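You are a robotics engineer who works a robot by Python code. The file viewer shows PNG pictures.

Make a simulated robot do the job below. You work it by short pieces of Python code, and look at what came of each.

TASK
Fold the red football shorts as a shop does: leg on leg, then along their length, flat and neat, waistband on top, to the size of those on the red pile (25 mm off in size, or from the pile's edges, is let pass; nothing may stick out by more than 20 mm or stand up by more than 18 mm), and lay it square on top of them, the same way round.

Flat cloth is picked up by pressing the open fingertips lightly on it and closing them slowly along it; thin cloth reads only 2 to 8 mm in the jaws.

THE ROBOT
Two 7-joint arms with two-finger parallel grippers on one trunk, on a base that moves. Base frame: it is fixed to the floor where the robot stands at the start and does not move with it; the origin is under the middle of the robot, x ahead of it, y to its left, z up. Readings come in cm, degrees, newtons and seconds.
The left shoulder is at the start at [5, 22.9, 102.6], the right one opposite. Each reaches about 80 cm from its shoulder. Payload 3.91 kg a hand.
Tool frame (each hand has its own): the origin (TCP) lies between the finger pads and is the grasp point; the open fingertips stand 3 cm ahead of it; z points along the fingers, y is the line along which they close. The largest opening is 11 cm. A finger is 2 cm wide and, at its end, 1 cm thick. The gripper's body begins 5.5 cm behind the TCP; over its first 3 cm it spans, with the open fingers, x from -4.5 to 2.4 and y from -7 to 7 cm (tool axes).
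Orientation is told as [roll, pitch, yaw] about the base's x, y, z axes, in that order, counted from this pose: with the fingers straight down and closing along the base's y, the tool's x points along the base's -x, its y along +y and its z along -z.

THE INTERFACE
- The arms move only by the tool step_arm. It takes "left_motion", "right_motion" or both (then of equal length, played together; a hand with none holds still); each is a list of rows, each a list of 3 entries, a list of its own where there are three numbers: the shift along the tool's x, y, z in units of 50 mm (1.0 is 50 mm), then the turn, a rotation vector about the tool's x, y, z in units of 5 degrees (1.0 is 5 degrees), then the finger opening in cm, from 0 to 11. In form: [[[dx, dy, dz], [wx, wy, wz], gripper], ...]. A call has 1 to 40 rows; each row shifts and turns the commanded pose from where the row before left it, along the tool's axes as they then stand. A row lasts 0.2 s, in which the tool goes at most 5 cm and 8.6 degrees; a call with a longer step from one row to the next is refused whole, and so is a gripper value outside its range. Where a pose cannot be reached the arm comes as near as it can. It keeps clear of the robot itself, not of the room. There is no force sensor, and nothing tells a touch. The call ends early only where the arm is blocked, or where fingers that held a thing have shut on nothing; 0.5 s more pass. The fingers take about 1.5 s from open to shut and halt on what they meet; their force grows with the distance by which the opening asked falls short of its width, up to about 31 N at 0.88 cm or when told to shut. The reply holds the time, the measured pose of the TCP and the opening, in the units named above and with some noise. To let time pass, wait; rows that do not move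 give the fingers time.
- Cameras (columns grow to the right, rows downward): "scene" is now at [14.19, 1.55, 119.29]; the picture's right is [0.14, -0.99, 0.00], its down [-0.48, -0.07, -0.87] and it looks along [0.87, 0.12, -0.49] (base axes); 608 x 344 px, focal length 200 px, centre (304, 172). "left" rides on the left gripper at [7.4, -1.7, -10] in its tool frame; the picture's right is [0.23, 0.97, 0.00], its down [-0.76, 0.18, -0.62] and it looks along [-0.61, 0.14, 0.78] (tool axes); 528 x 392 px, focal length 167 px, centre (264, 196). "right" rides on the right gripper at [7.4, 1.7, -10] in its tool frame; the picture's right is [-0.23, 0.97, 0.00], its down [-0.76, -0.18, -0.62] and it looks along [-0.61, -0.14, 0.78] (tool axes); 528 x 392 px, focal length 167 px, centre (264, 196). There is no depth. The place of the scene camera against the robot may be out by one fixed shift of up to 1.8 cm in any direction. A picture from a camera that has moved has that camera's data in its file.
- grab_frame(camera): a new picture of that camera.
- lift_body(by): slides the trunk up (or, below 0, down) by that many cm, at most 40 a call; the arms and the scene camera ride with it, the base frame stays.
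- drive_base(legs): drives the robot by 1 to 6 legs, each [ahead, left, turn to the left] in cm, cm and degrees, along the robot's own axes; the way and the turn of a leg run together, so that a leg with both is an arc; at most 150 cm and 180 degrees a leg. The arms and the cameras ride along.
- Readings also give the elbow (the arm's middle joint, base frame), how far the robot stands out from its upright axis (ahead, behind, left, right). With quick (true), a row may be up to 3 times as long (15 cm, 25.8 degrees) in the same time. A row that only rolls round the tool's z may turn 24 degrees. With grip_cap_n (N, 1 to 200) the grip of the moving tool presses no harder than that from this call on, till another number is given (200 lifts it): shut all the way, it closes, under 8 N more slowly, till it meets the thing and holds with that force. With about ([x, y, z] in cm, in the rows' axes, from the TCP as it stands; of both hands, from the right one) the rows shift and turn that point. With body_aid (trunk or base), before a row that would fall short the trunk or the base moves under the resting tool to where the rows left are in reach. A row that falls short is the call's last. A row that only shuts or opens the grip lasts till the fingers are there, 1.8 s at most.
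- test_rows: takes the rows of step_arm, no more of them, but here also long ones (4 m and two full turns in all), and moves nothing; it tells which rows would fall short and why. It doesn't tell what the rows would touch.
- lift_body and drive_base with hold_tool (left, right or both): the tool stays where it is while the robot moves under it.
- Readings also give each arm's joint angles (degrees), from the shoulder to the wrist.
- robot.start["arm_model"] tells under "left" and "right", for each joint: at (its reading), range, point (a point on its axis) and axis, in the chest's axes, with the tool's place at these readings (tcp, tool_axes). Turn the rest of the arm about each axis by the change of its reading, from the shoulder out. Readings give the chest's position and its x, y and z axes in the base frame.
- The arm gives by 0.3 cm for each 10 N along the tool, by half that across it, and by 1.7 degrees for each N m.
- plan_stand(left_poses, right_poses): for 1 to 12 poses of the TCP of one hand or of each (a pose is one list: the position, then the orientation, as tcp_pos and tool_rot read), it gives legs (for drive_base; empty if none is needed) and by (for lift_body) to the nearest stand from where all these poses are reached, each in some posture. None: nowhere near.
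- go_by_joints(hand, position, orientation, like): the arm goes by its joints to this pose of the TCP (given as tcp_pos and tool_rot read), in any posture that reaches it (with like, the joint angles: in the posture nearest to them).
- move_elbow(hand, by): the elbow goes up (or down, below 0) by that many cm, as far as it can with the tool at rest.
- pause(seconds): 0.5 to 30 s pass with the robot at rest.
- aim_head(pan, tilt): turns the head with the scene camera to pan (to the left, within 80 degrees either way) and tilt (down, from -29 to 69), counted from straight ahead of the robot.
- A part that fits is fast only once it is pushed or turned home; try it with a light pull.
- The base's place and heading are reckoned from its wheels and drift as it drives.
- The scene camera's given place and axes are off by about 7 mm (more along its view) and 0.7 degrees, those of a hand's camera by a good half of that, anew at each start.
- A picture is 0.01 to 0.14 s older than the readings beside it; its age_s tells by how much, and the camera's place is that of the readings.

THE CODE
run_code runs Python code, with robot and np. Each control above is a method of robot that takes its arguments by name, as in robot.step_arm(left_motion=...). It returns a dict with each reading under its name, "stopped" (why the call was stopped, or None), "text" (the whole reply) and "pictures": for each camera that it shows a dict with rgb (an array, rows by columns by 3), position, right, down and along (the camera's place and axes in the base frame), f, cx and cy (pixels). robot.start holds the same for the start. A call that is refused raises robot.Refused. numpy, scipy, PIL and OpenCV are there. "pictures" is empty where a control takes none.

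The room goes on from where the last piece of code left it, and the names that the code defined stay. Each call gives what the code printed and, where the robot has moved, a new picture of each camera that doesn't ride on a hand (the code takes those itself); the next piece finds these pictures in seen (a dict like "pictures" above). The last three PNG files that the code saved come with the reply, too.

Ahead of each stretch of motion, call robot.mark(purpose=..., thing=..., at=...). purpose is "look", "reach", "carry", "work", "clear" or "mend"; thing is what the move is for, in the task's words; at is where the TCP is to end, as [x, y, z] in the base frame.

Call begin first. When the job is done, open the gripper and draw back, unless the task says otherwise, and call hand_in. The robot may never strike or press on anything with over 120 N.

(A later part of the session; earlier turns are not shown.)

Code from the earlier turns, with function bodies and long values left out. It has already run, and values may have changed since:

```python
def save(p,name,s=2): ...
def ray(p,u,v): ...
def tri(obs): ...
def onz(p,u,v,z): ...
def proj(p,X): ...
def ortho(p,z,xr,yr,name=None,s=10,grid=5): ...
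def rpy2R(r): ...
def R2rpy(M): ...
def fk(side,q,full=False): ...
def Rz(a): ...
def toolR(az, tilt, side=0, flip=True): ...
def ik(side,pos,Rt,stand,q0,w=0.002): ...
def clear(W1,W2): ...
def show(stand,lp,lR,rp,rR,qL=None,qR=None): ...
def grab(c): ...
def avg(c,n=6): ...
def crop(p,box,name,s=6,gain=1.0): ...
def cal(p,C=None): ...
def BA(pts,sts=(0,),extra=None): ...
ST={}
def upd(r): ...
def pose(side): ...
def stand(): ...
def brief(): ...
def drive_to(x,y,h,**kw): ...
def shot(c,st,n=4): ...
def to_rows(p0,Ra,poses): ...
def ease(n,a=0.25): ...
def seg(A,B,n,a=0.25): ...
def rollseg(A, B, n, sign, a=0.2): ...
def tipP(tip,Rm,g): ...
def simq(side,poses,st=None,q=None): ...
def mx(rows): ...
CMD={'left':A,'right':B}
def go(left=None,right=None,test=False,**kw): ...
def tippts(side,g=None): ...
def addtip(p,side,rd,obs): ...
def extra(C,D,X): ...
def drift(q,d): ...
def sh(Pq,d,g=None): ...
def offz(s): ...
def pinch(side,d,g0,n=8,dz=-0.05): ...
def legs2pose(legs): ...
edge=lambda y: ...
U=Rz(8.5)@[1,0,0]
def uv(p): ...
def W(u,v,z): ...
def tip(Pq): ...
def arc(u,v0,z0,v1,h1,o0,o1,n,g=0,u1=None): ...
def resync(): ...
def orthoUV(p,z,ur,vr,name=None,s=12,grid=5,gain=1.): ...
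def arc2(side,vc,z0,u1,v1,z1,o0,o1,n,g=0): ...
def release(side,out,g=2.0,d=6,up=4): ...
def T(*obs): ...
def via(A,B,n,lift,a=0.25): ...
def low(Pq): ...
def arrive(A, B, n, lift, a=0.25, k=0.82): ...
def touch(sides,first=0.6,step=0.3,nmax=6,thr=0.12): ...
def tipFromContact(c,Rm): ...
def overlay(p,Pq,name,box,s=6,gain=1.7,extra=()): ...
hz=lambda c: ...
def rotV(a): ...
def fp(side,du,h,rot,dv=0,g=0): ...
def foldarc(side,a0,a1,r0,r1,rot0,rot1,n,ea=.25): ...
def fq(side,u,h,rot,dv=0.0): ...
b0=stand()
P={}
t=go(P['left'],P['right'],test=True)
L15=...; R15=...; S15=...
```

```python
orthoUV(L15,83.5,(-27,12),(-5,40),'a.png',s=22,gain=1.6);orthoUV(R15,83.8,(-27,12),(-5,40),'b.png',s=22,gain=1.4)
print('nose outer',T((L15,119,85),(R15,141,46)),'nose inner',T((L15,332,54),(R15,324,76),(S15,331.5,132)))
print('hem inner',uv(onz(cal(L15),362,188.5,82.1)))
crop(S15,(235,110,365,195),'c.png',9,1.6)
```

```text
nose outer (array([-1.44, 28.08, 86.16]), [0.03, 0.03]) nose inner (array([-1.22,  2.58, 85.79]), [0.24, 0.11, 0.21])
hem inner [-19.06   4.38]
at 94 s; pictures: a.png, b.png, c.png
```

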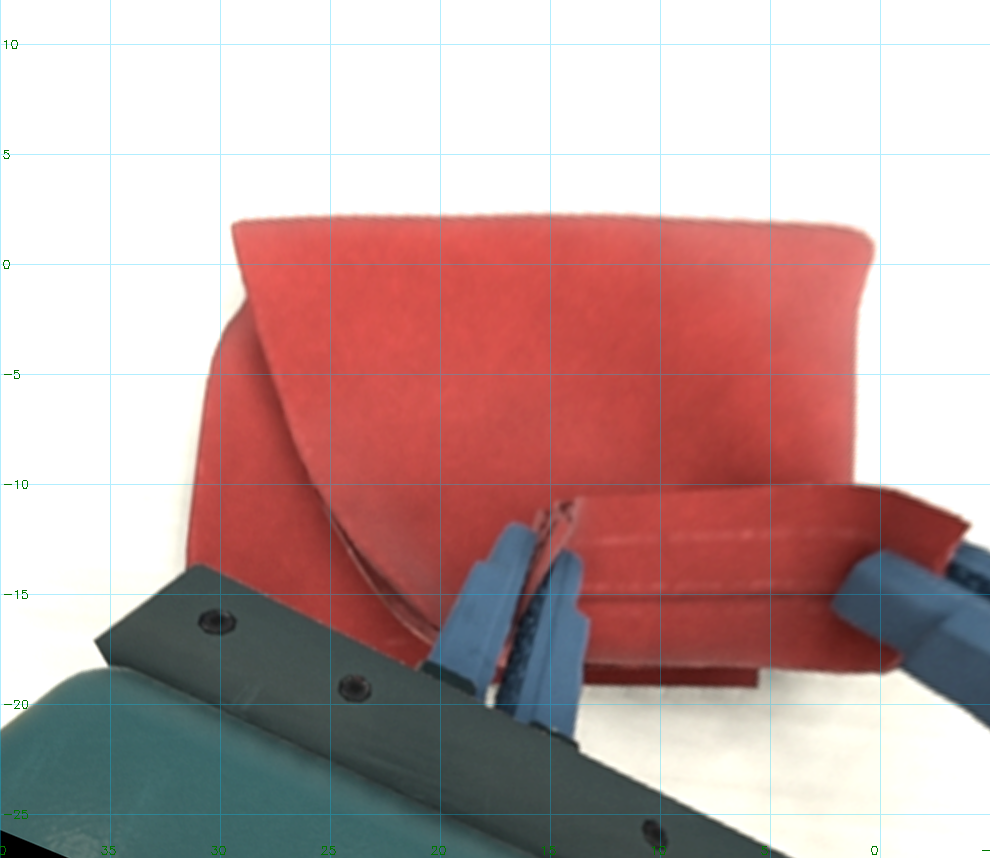

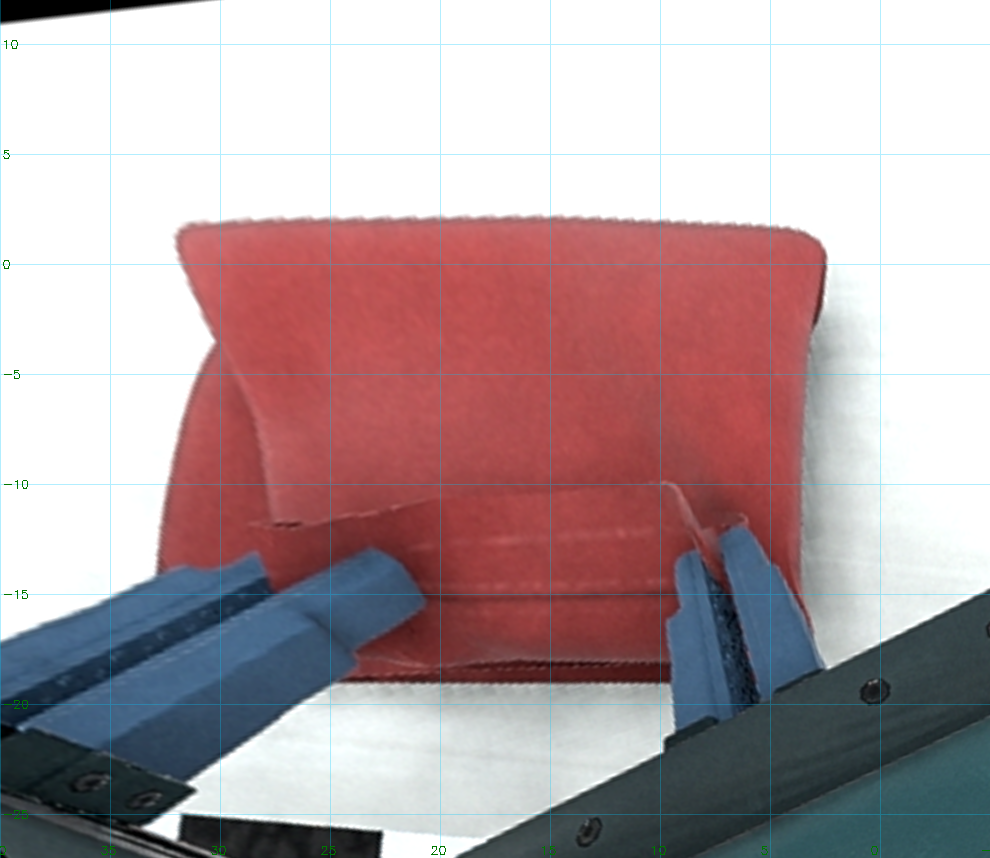

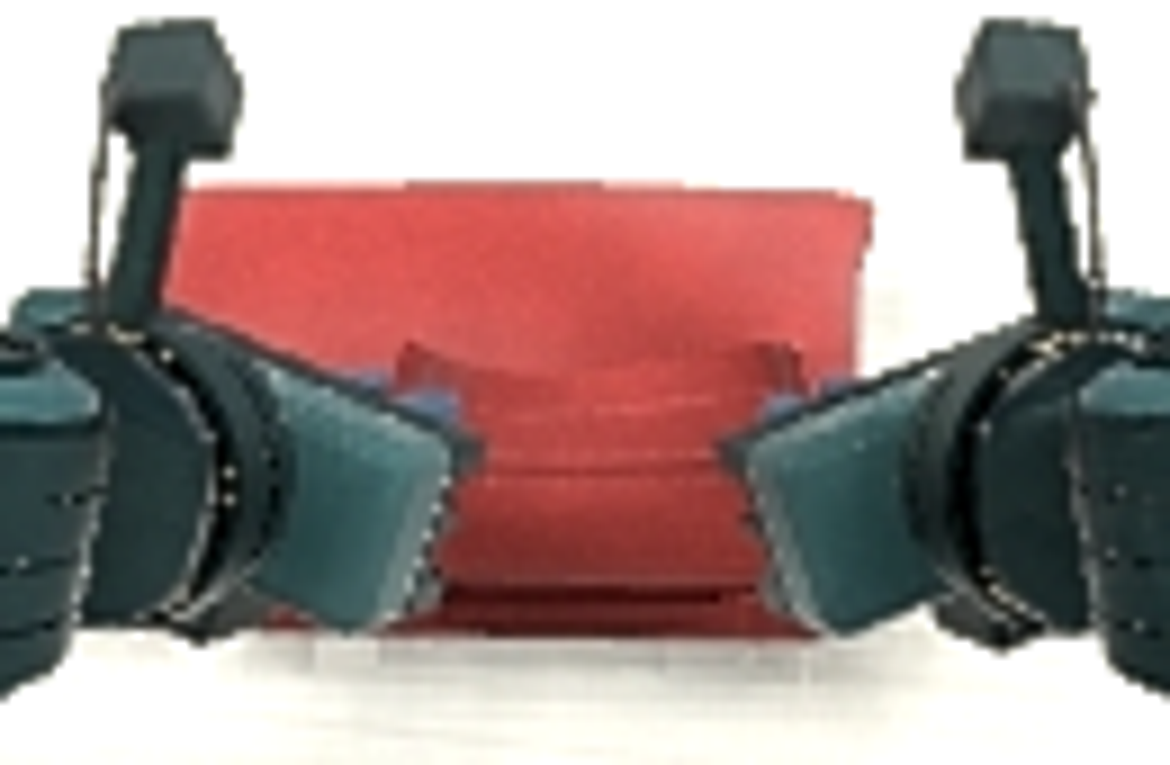

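```python
P={}
for s,sg in(('left',1),('right',-1)):
    a=fq(s,-15.3,4.4,19,dv=sg*1.3);a=(a[0],a[1],3.6)
    b=fq(s,-25,6.5,0,dv=sg*5);b=(b[0],b[1],4)
    P[s]=[(p,Rm,max(g,1.4)) for p,Rm,g in seg(CMD[s],a,4,.1)]+seg(a,b,12,.25)
t=go(P['left'],P['right'],test=True)
if 'every row' in t['text']:
    robot.mark(purpose='clear',thing='red football shorts, waistband',at=[float(x) for x in P['right'][-1][0]])
    r=go(P['left'],P['right']);brief()
    S16=shot('scene',14);L16=shot('left',14);R16=shot('right',14);save(L16,'a.png');save(R16,'b.png');crop(S16,(215,110,375,205),'c.png',8,1.6)
```

```text
every row is in reach [(np.float64(1.1), np.float64(2.1)), (np.float64(1.1), np.float64(2.1))]
left off [-0.01 -0.04  0.06] [0.1 0.1 0.2] grip 3.92 tip [54.71 11.06 89.41]
right off [-0.07 -0.01 -0.05] [-0.1 -0.2 -0.1] grip 3.9 tip [57.89 -9.93 89.9 ]
left [53.12, 11.73, 91.86] [4.8, 34.8, 165.5] grip 3.92 q [107.2, 49.7, -121.0, 134.2, -128.8, 50.9, 74.5] elb [32.9, 42.2, 118.01]
right [56.56, -11.04, 92.35] [-4.7, 35.0, -148.3] grip 3.9 q [99.7, 49.5, -111.5, 135.0, -129.3, 58.2, 75.1] elb [48.5, -47.09, 115.51]
base [14.74, -6.71, 9.7] chest [15.0, -6.84, 112.61] t 98.0 stopped None
at 98 s; pictures: scene, a.png, b.png, c.png
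```

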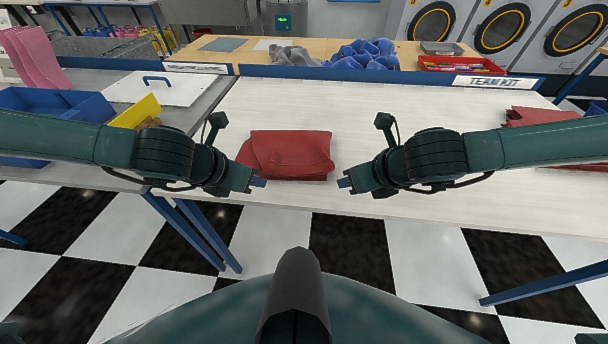

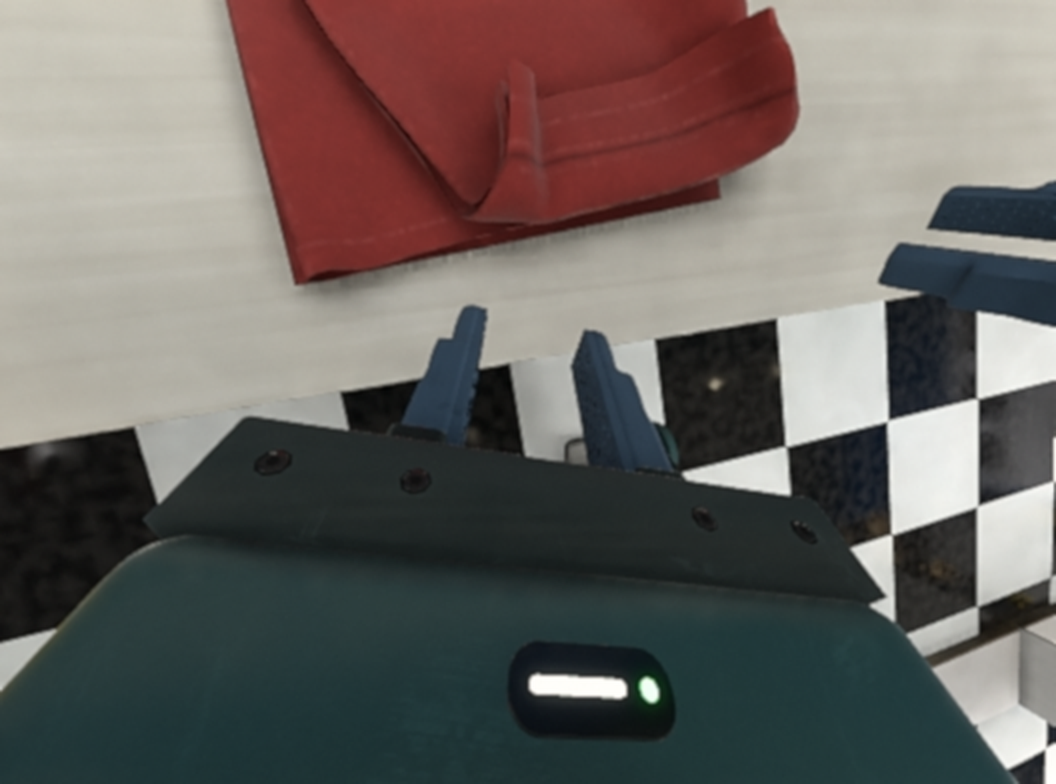

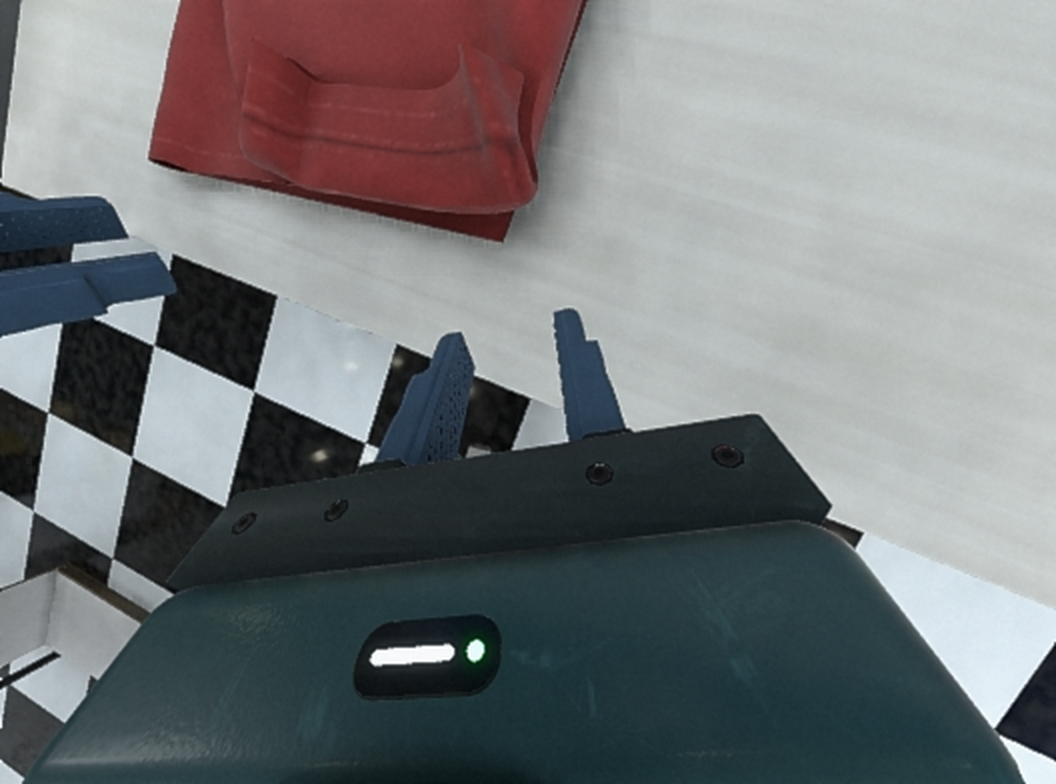

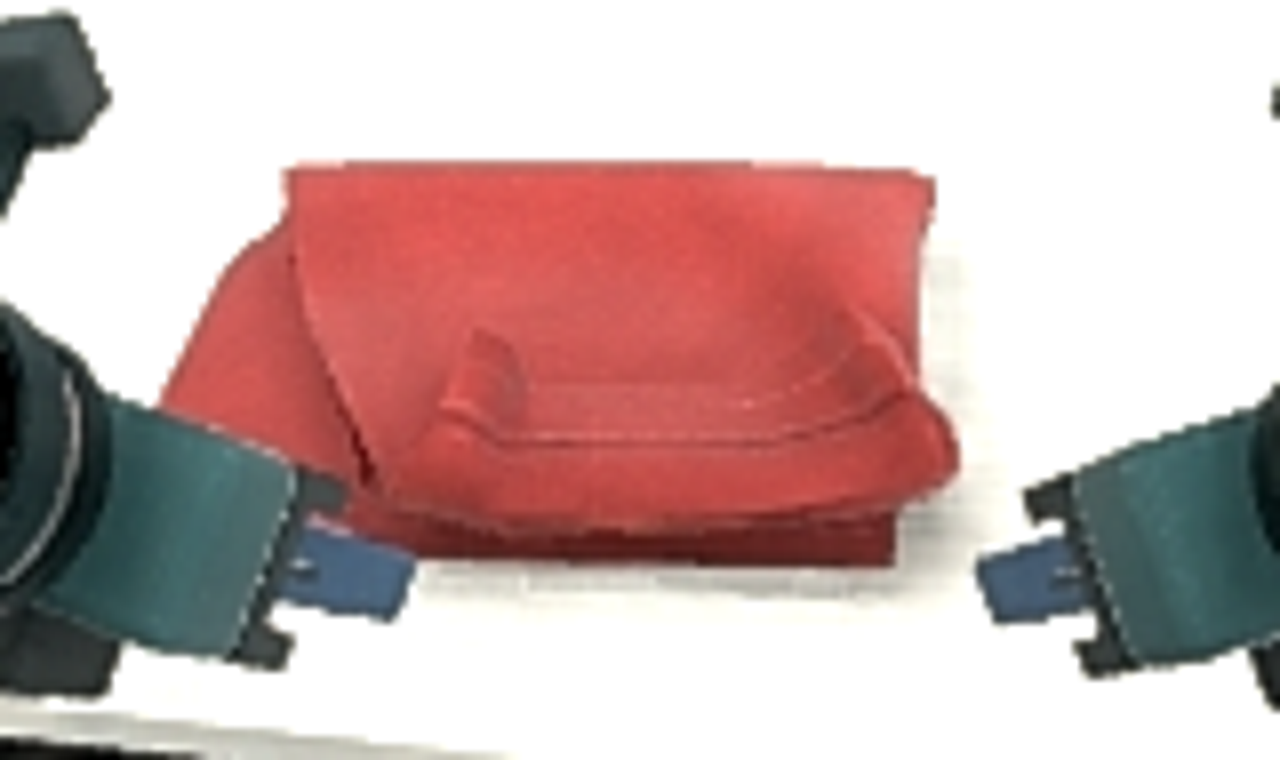

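```python
crop(L16,(130,0,410,150),'a.png',5,1.9);crop(R16,(65,0,305,130),'b.png',6,1.7)
print('left ridge tip',T((L16,258,30),(R16,126,20),(S16,275,151.3)))
print('right ridge tip',T((L16,386.5,4),(R16,230,21.5),(S16,322,148.3)))
print('left ridge foot',T((L16,270,48),(R16,158,40.5)))
print('seam left foot',T((L16,272,81),(R16,150,68),(S16,278,165.5)))
print('hem',uv(onz(cal(L16),360,98.5,82.1)),uv(onz(cal(R16),252,121,82.6)),T((L16,360,98.5),(R16,252,121),(S16,326.8,180.7)),T((L16,148,142),(R16,74.5,79.5)))
```

```text
left ridge tip (array([-13.35,  19.11,  88.27]), [0.04, 0.02, 0.05])
right ridge tip (array([-13.17,   6.43,  89.26]), [0.14, 0.12, 0.21])
left ridge foot (array([-13.35,  17.38,  85.9 ]), [0.05, 0.05])
seam left foot (array([-16.45,  18.1 ,  85.84]), [0.12, 0.08, 0.15])
hem [-18.86   4.35] [-19.12   4.9 ] (array([-19.08,   4.82,  82.67]), [0.07, 0.09, 0.1]) (array([-19.34,  31.73,  84.82]), [0.02, 0.02])
at 98 s; pictures: a.png, b.png
```

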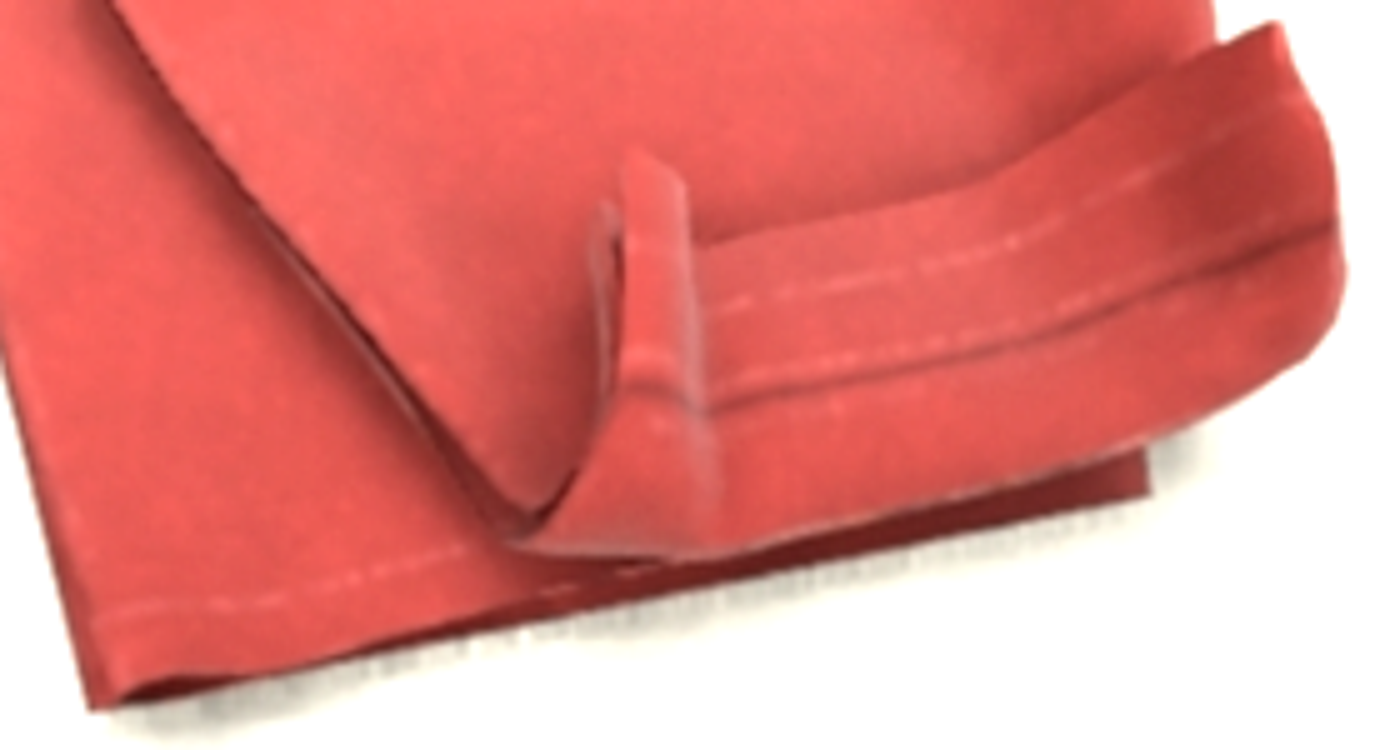

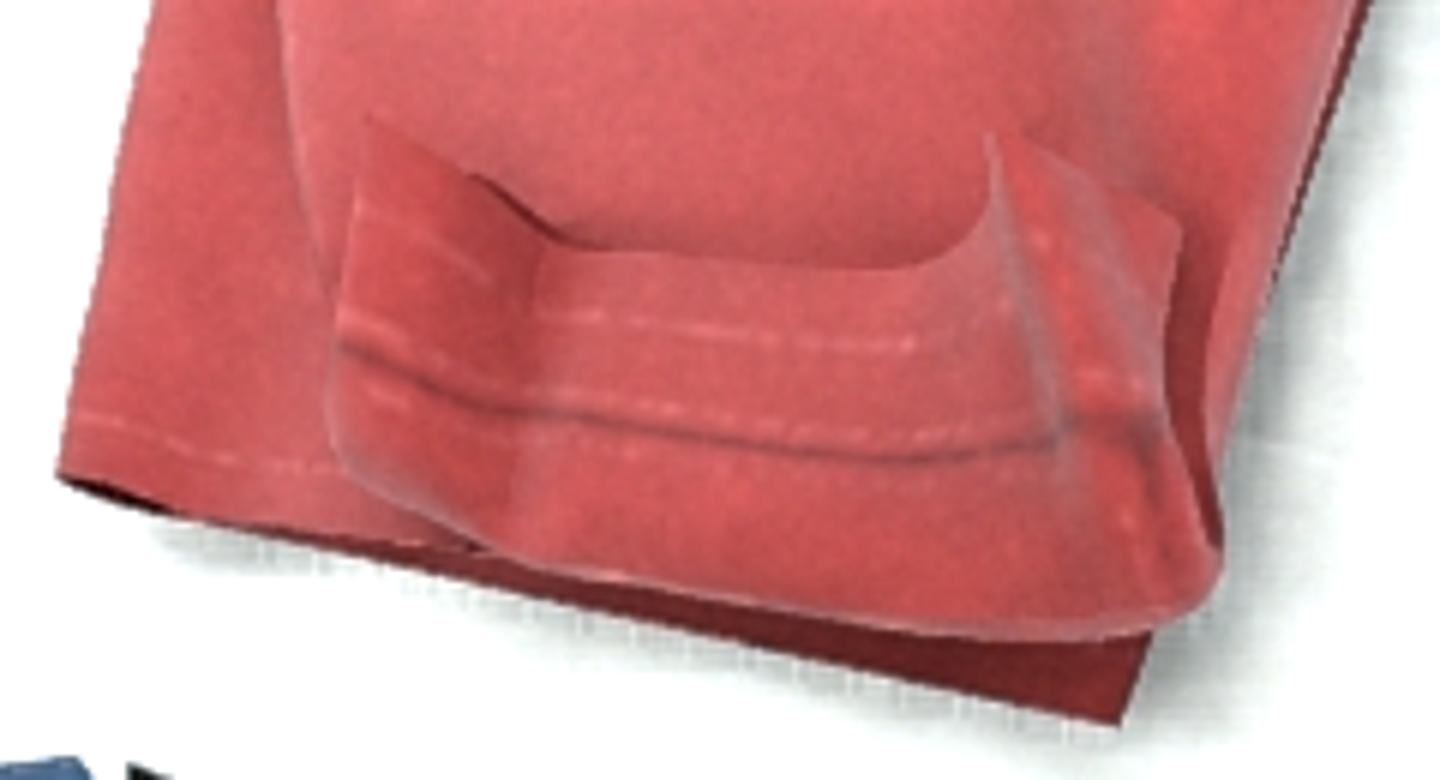

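```python
RLa=toolR(8.5-90,45);RRa=toolR(8.5+90,45)
EL=tipP(W(-14.9,15.0,86.6),RLa,1.5);ER=tipP(W(-14.9,11.0,87.2),RRa,1.5)
PL=arrive(CMD['left'],EL,18,6,k=.75);PR=arrive(CMD['right'],ER,18,6,k=.75)
l2=tipP(W(-14.9,24,84.8),RLa,1.5);r2=tipP(W(-14.9,0,85.4),RRa,1.5)
print(np.round([low(p) for p in PL],1),[uv(tip(p)).round(0).tolist() for p in PL[::3]])
t=go(PL+seg(EL,l2,4),PR+seg(ER,r2,4),test=True)
if 'every row' in t['text']:
    robot.mark(purpose='mend',thing='red football shorts, ridges in the waistband',at=[float(x) for x in EL[0]])
    r=go(PL,PR);brief()
    S17=shot('scene',14);L17=shot('left',14);R17=shot('right',14);crop(L17,(100,40,430,250),'a.png',4,1.8);crop(R17,(100,40,430,250),'b.png',4,1.7);crop(S17,(215,110,375,205),'c.png',8,1.6)
```

```text
[88.7 89.1 89.7 90.6 91.6 92.4 93.  93.2 93.2 92.9 92.2 91.3 90.1 88.7
 87.5 86.6 86.1 85.9] [[-25.0, 22.0], [-23.0, 20.0], [-20.0, 18.0], [-17.0, 17.0], [-15.0, 15.0], [-15.0, 15.0]]
every row is in reach [(np.float64(3.1), np.float64(6.1)), (np.float64(3.7), np.float64(6.1))]
left off [ 0.06 -0.04  0.01] [ 0.  -0.1  0.1] grip 1.64 tip [65.84  5.62 86.61]
right off [-0.01  0.01 -0.04] [-0.2  0.  -0. ] grip 1.46 tip [66.36  1.71 87.15]
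left [65.52, 7.72, 88.73] [-0.1, 45.0, 98.5] grip 1.64 q [83.6, 35.8, -99.5, 82.0, -52.5, 48.3, -64.1] elb [39.2, 37.19, 109.4]
right [66.67, -0.38, 89.28] [-0.1, 44.8, -81.6] grip 1.46 q [81.6, 31.7, -95.3, 82.9, -60.5, 46.9, -54.0] elb [52.79, -38.58, 108.5]
base [14.74, -6.71, 9.7] chest [15.0, -6.84, 112.66] t 101.9 stopped None
at 102 s; pictures: scene, a.png, b.png, c.png
```

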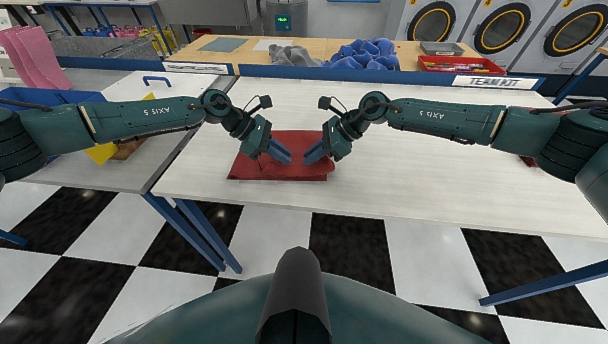

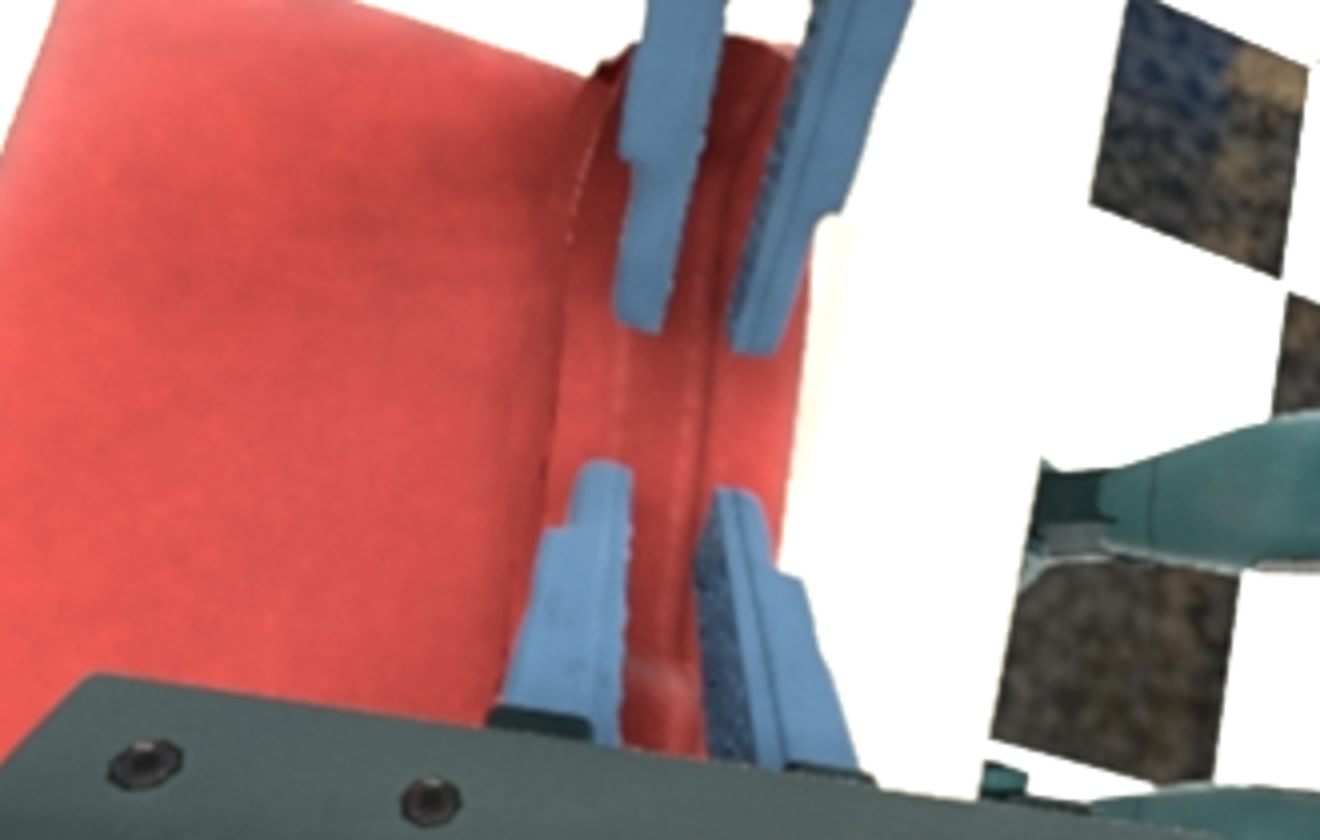

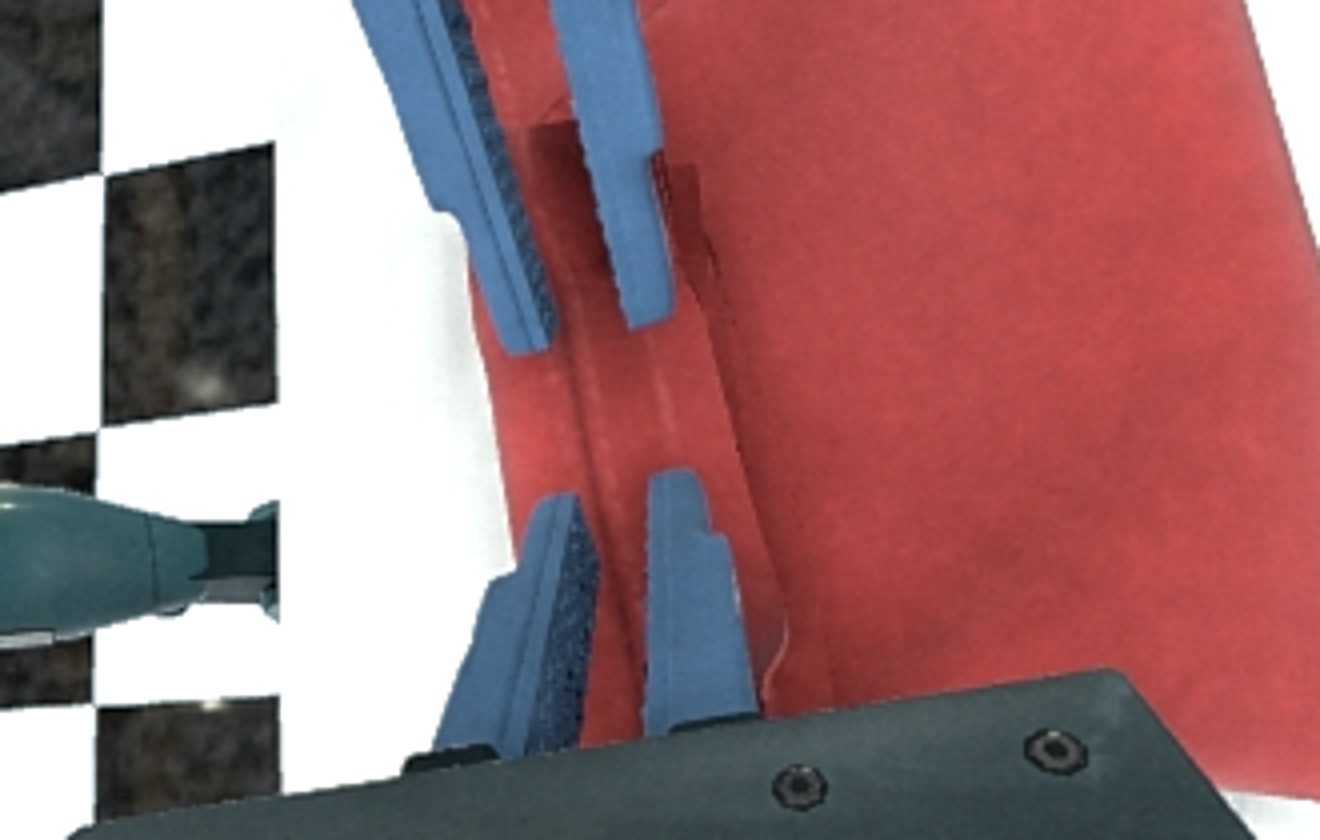

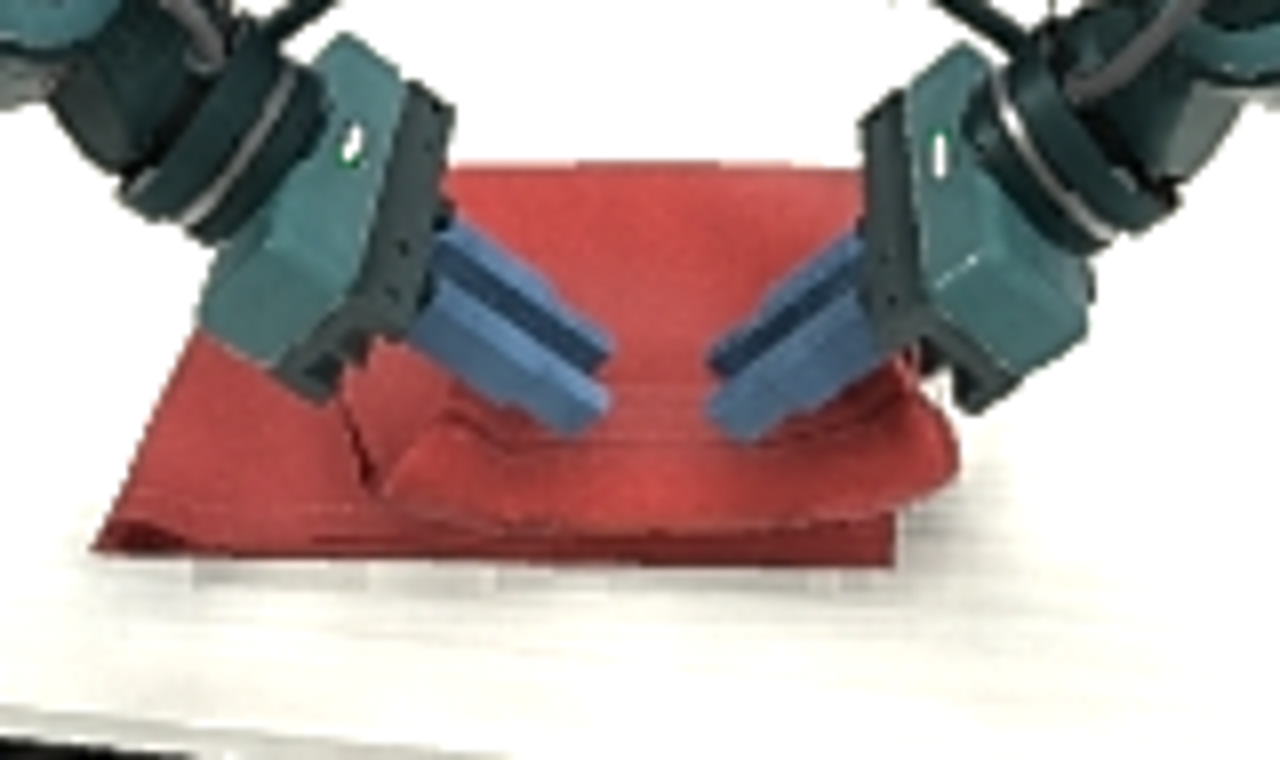

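```python
l1=tipP(W(-14.2,15.8,85.1),RLa,1.5);r1=tipP(W(-14.2,10.0,85.7),RRa,1.5)
l2=tipP(W(-14.2,22.5,84.8),RLa,1.5);r2=tipP(W(-14.2,0.8,85.4),RRa,1.5)
robot.mark(purpose='mend',thing='red football shorts, smooth the waistband',at=[float(x) for x in l2[0]])
r=go(seg(CMD['left'],l1,3,0)+seg(l1,l2,12,.15),seg(CMD['right'],r1,3,0)+seg(r1,r2,12,.15))
S17=shot('scene',14);L17=shot('left',14);R17=shot('right',14);crop(L17,(100,0,430,250),'a.png',4,1.8);crop(R17,(100,0,430,250),'b.png',4,1.7);crop(S17,(215,110,375,205),'c.png',8,1.6)
```

```text
left off [ 0.04 -0.05  0.12] [0.  0.  0.1] grip 1.52 tip [65.41 13.13 84.92]
right off [-0.08 -0.11  0.01] [-0.2 -0.1 -0.2] grip 1.46 tip [68.5 -8.4 85.4]
at 105 s; pictures: scene, a.png, b.png, c.png
```

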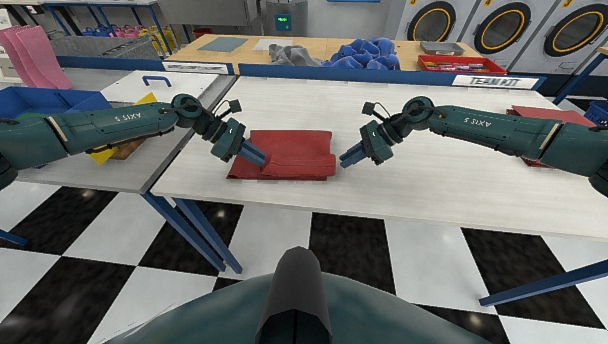

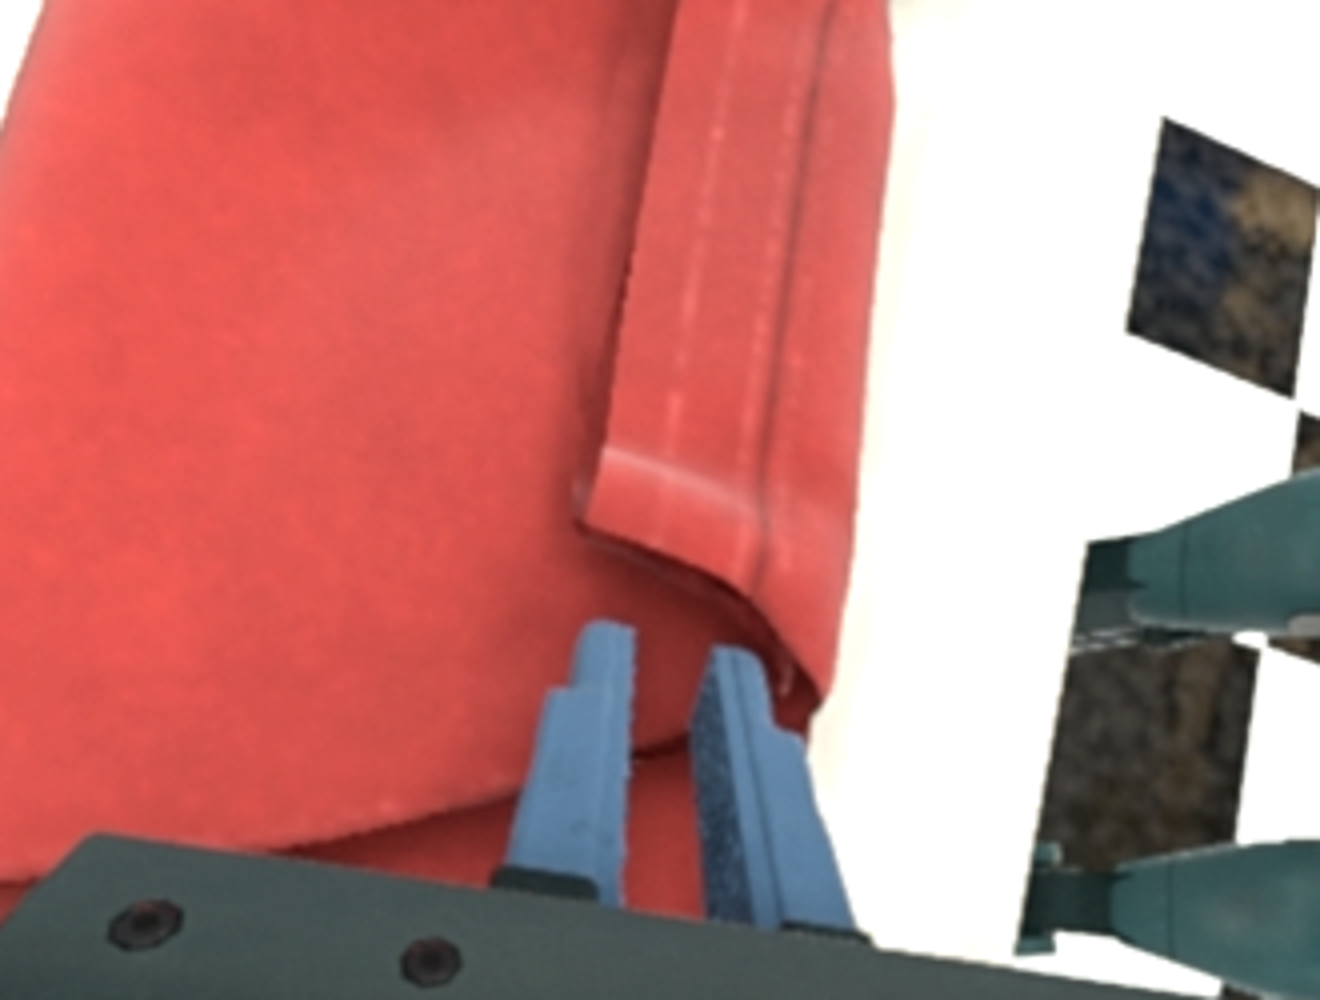

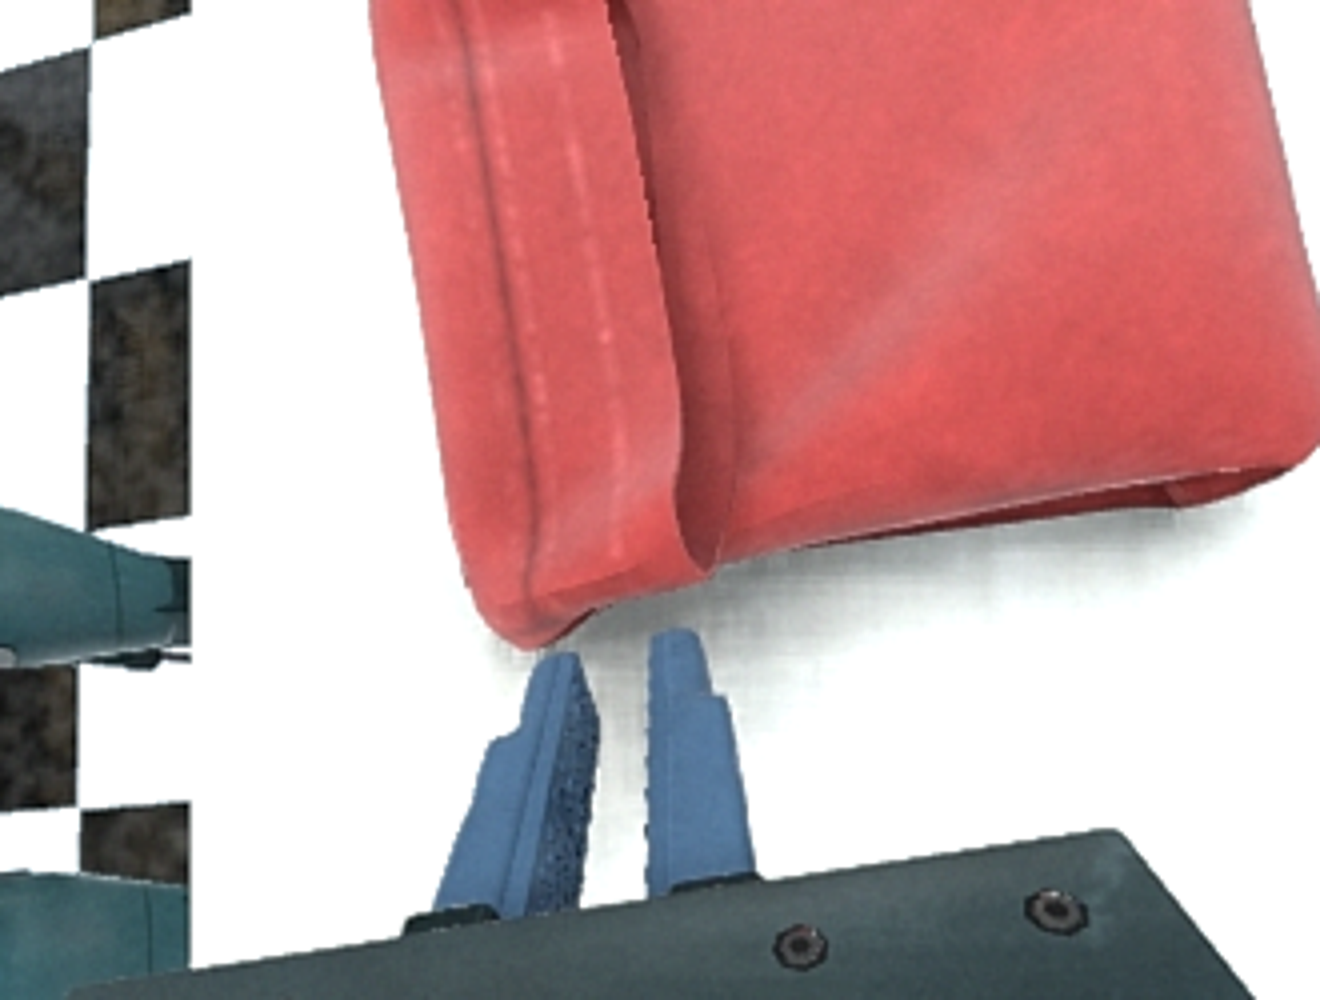

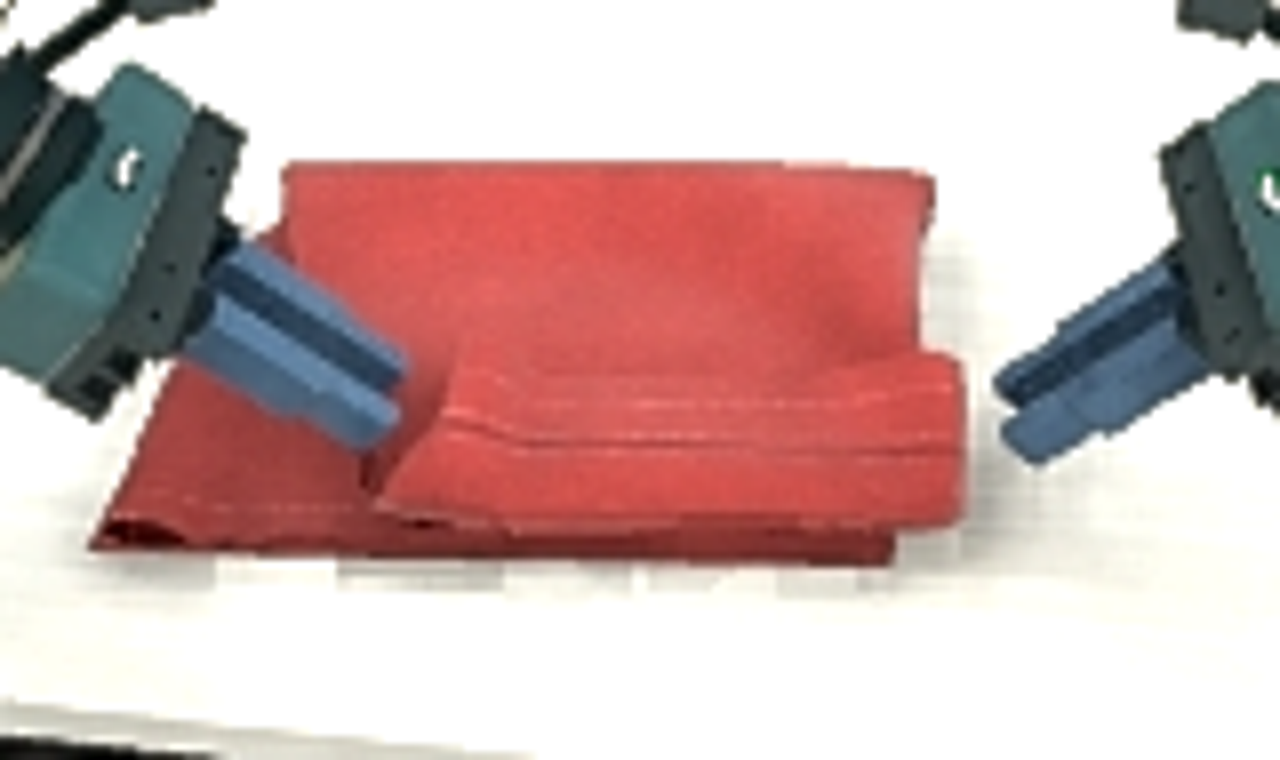

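```python
RLb=toolR(8.5-108,40);RRb=toolR(8.5+108,40)
EL=tipP(W(-8.0,15.8,84.2),RLb,1.5);ER=tipP(W(-8.0,7.6,84.8),RRb,1.5)
l0=sh(CMD['left'],U*2+[0,0,3]);r0=sh(CMD['right'],U*2+[0,0,3])
PL=seg(CMD['left'],l0,3,0)+arrive(l0,EL,10,1.5,k=.7);PR=seg(CMD['right'],r0,3,0)+arrive(r0,ER,10,1.5,k=.7)
t=go(PL+seg(EL,sh(EL,-U*21-[0,0,1]),6),PR+seg(ER,sh(ER,-U*21-[0,0,1]),6),test=True)
if 'every row' in t['text']:
    robot.mark(purpose='mend',thing='red football shorts, turned-back waistband',at=[float(x) for x in EL[0]])
    r=go(PL,PR)
    h=touch(['left','right'],first=.5,step=.3,nmax=4);print(h)
    S17=shot('scene',14);L17=shot('left',14);R17=shot('right',14);crop(L17,(100,0,430,250),'a.png',4,1.8);crop(R17,(100,0,430,250),'b.png',4,1.7);crop(S17,(215,110,375,205),'c.png',8,1.6)
```

```text
every row is in reach [(np.float64(4.5), np.float64(3.5)), (np.float64(4.5), np.float64(3.5))]
left off [ 0.13 -0.12  0.03] [0.2 0.  0.1] grip 1.52 tip [72.61  7.37 84.23]
right off [-0.03 -0.09 -0.01] [-0.2  0.  -0.3] grip 1.46 tip [73.67 -0.73 84.79]
left off [ 0.11 -0.04  0.06] [ 0.2 -0.   0.1] grip 1.52 tip [72.6   7.45 83.76]
right off [-0.03 -0.1   0.  ] [-0.2  0.1 -0.3] grip 1.46 tip [73.66 -0.74 84.3 ]
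left off [ 0.11 -0.05  0.07] [ 0.2 -0.   0.1] grip 1.52 tip [72.6   7.44 83.47]
right off [-0.04 -0.08  0.08] [-0.2  0.1 -0.3] grip 1.46 tip [73.65 -0.72 84.08]
left off [ 0.07 -0.03  0.2 ] [ 0.2 -0.1  0.2] grip 1.52 tip [72.56  7.45 83.3 ]
right off [-0.01 -0.13  0.23] [-0.  -0.  -0.3] grip 1.46 tip [73.69 -0.76 83.93]
{'left': np.float64(82.65269665292489), 'right': np.float64(83.28907906095652)}
at 111 s; pictures: scene, a.png, b.png, c.png
```

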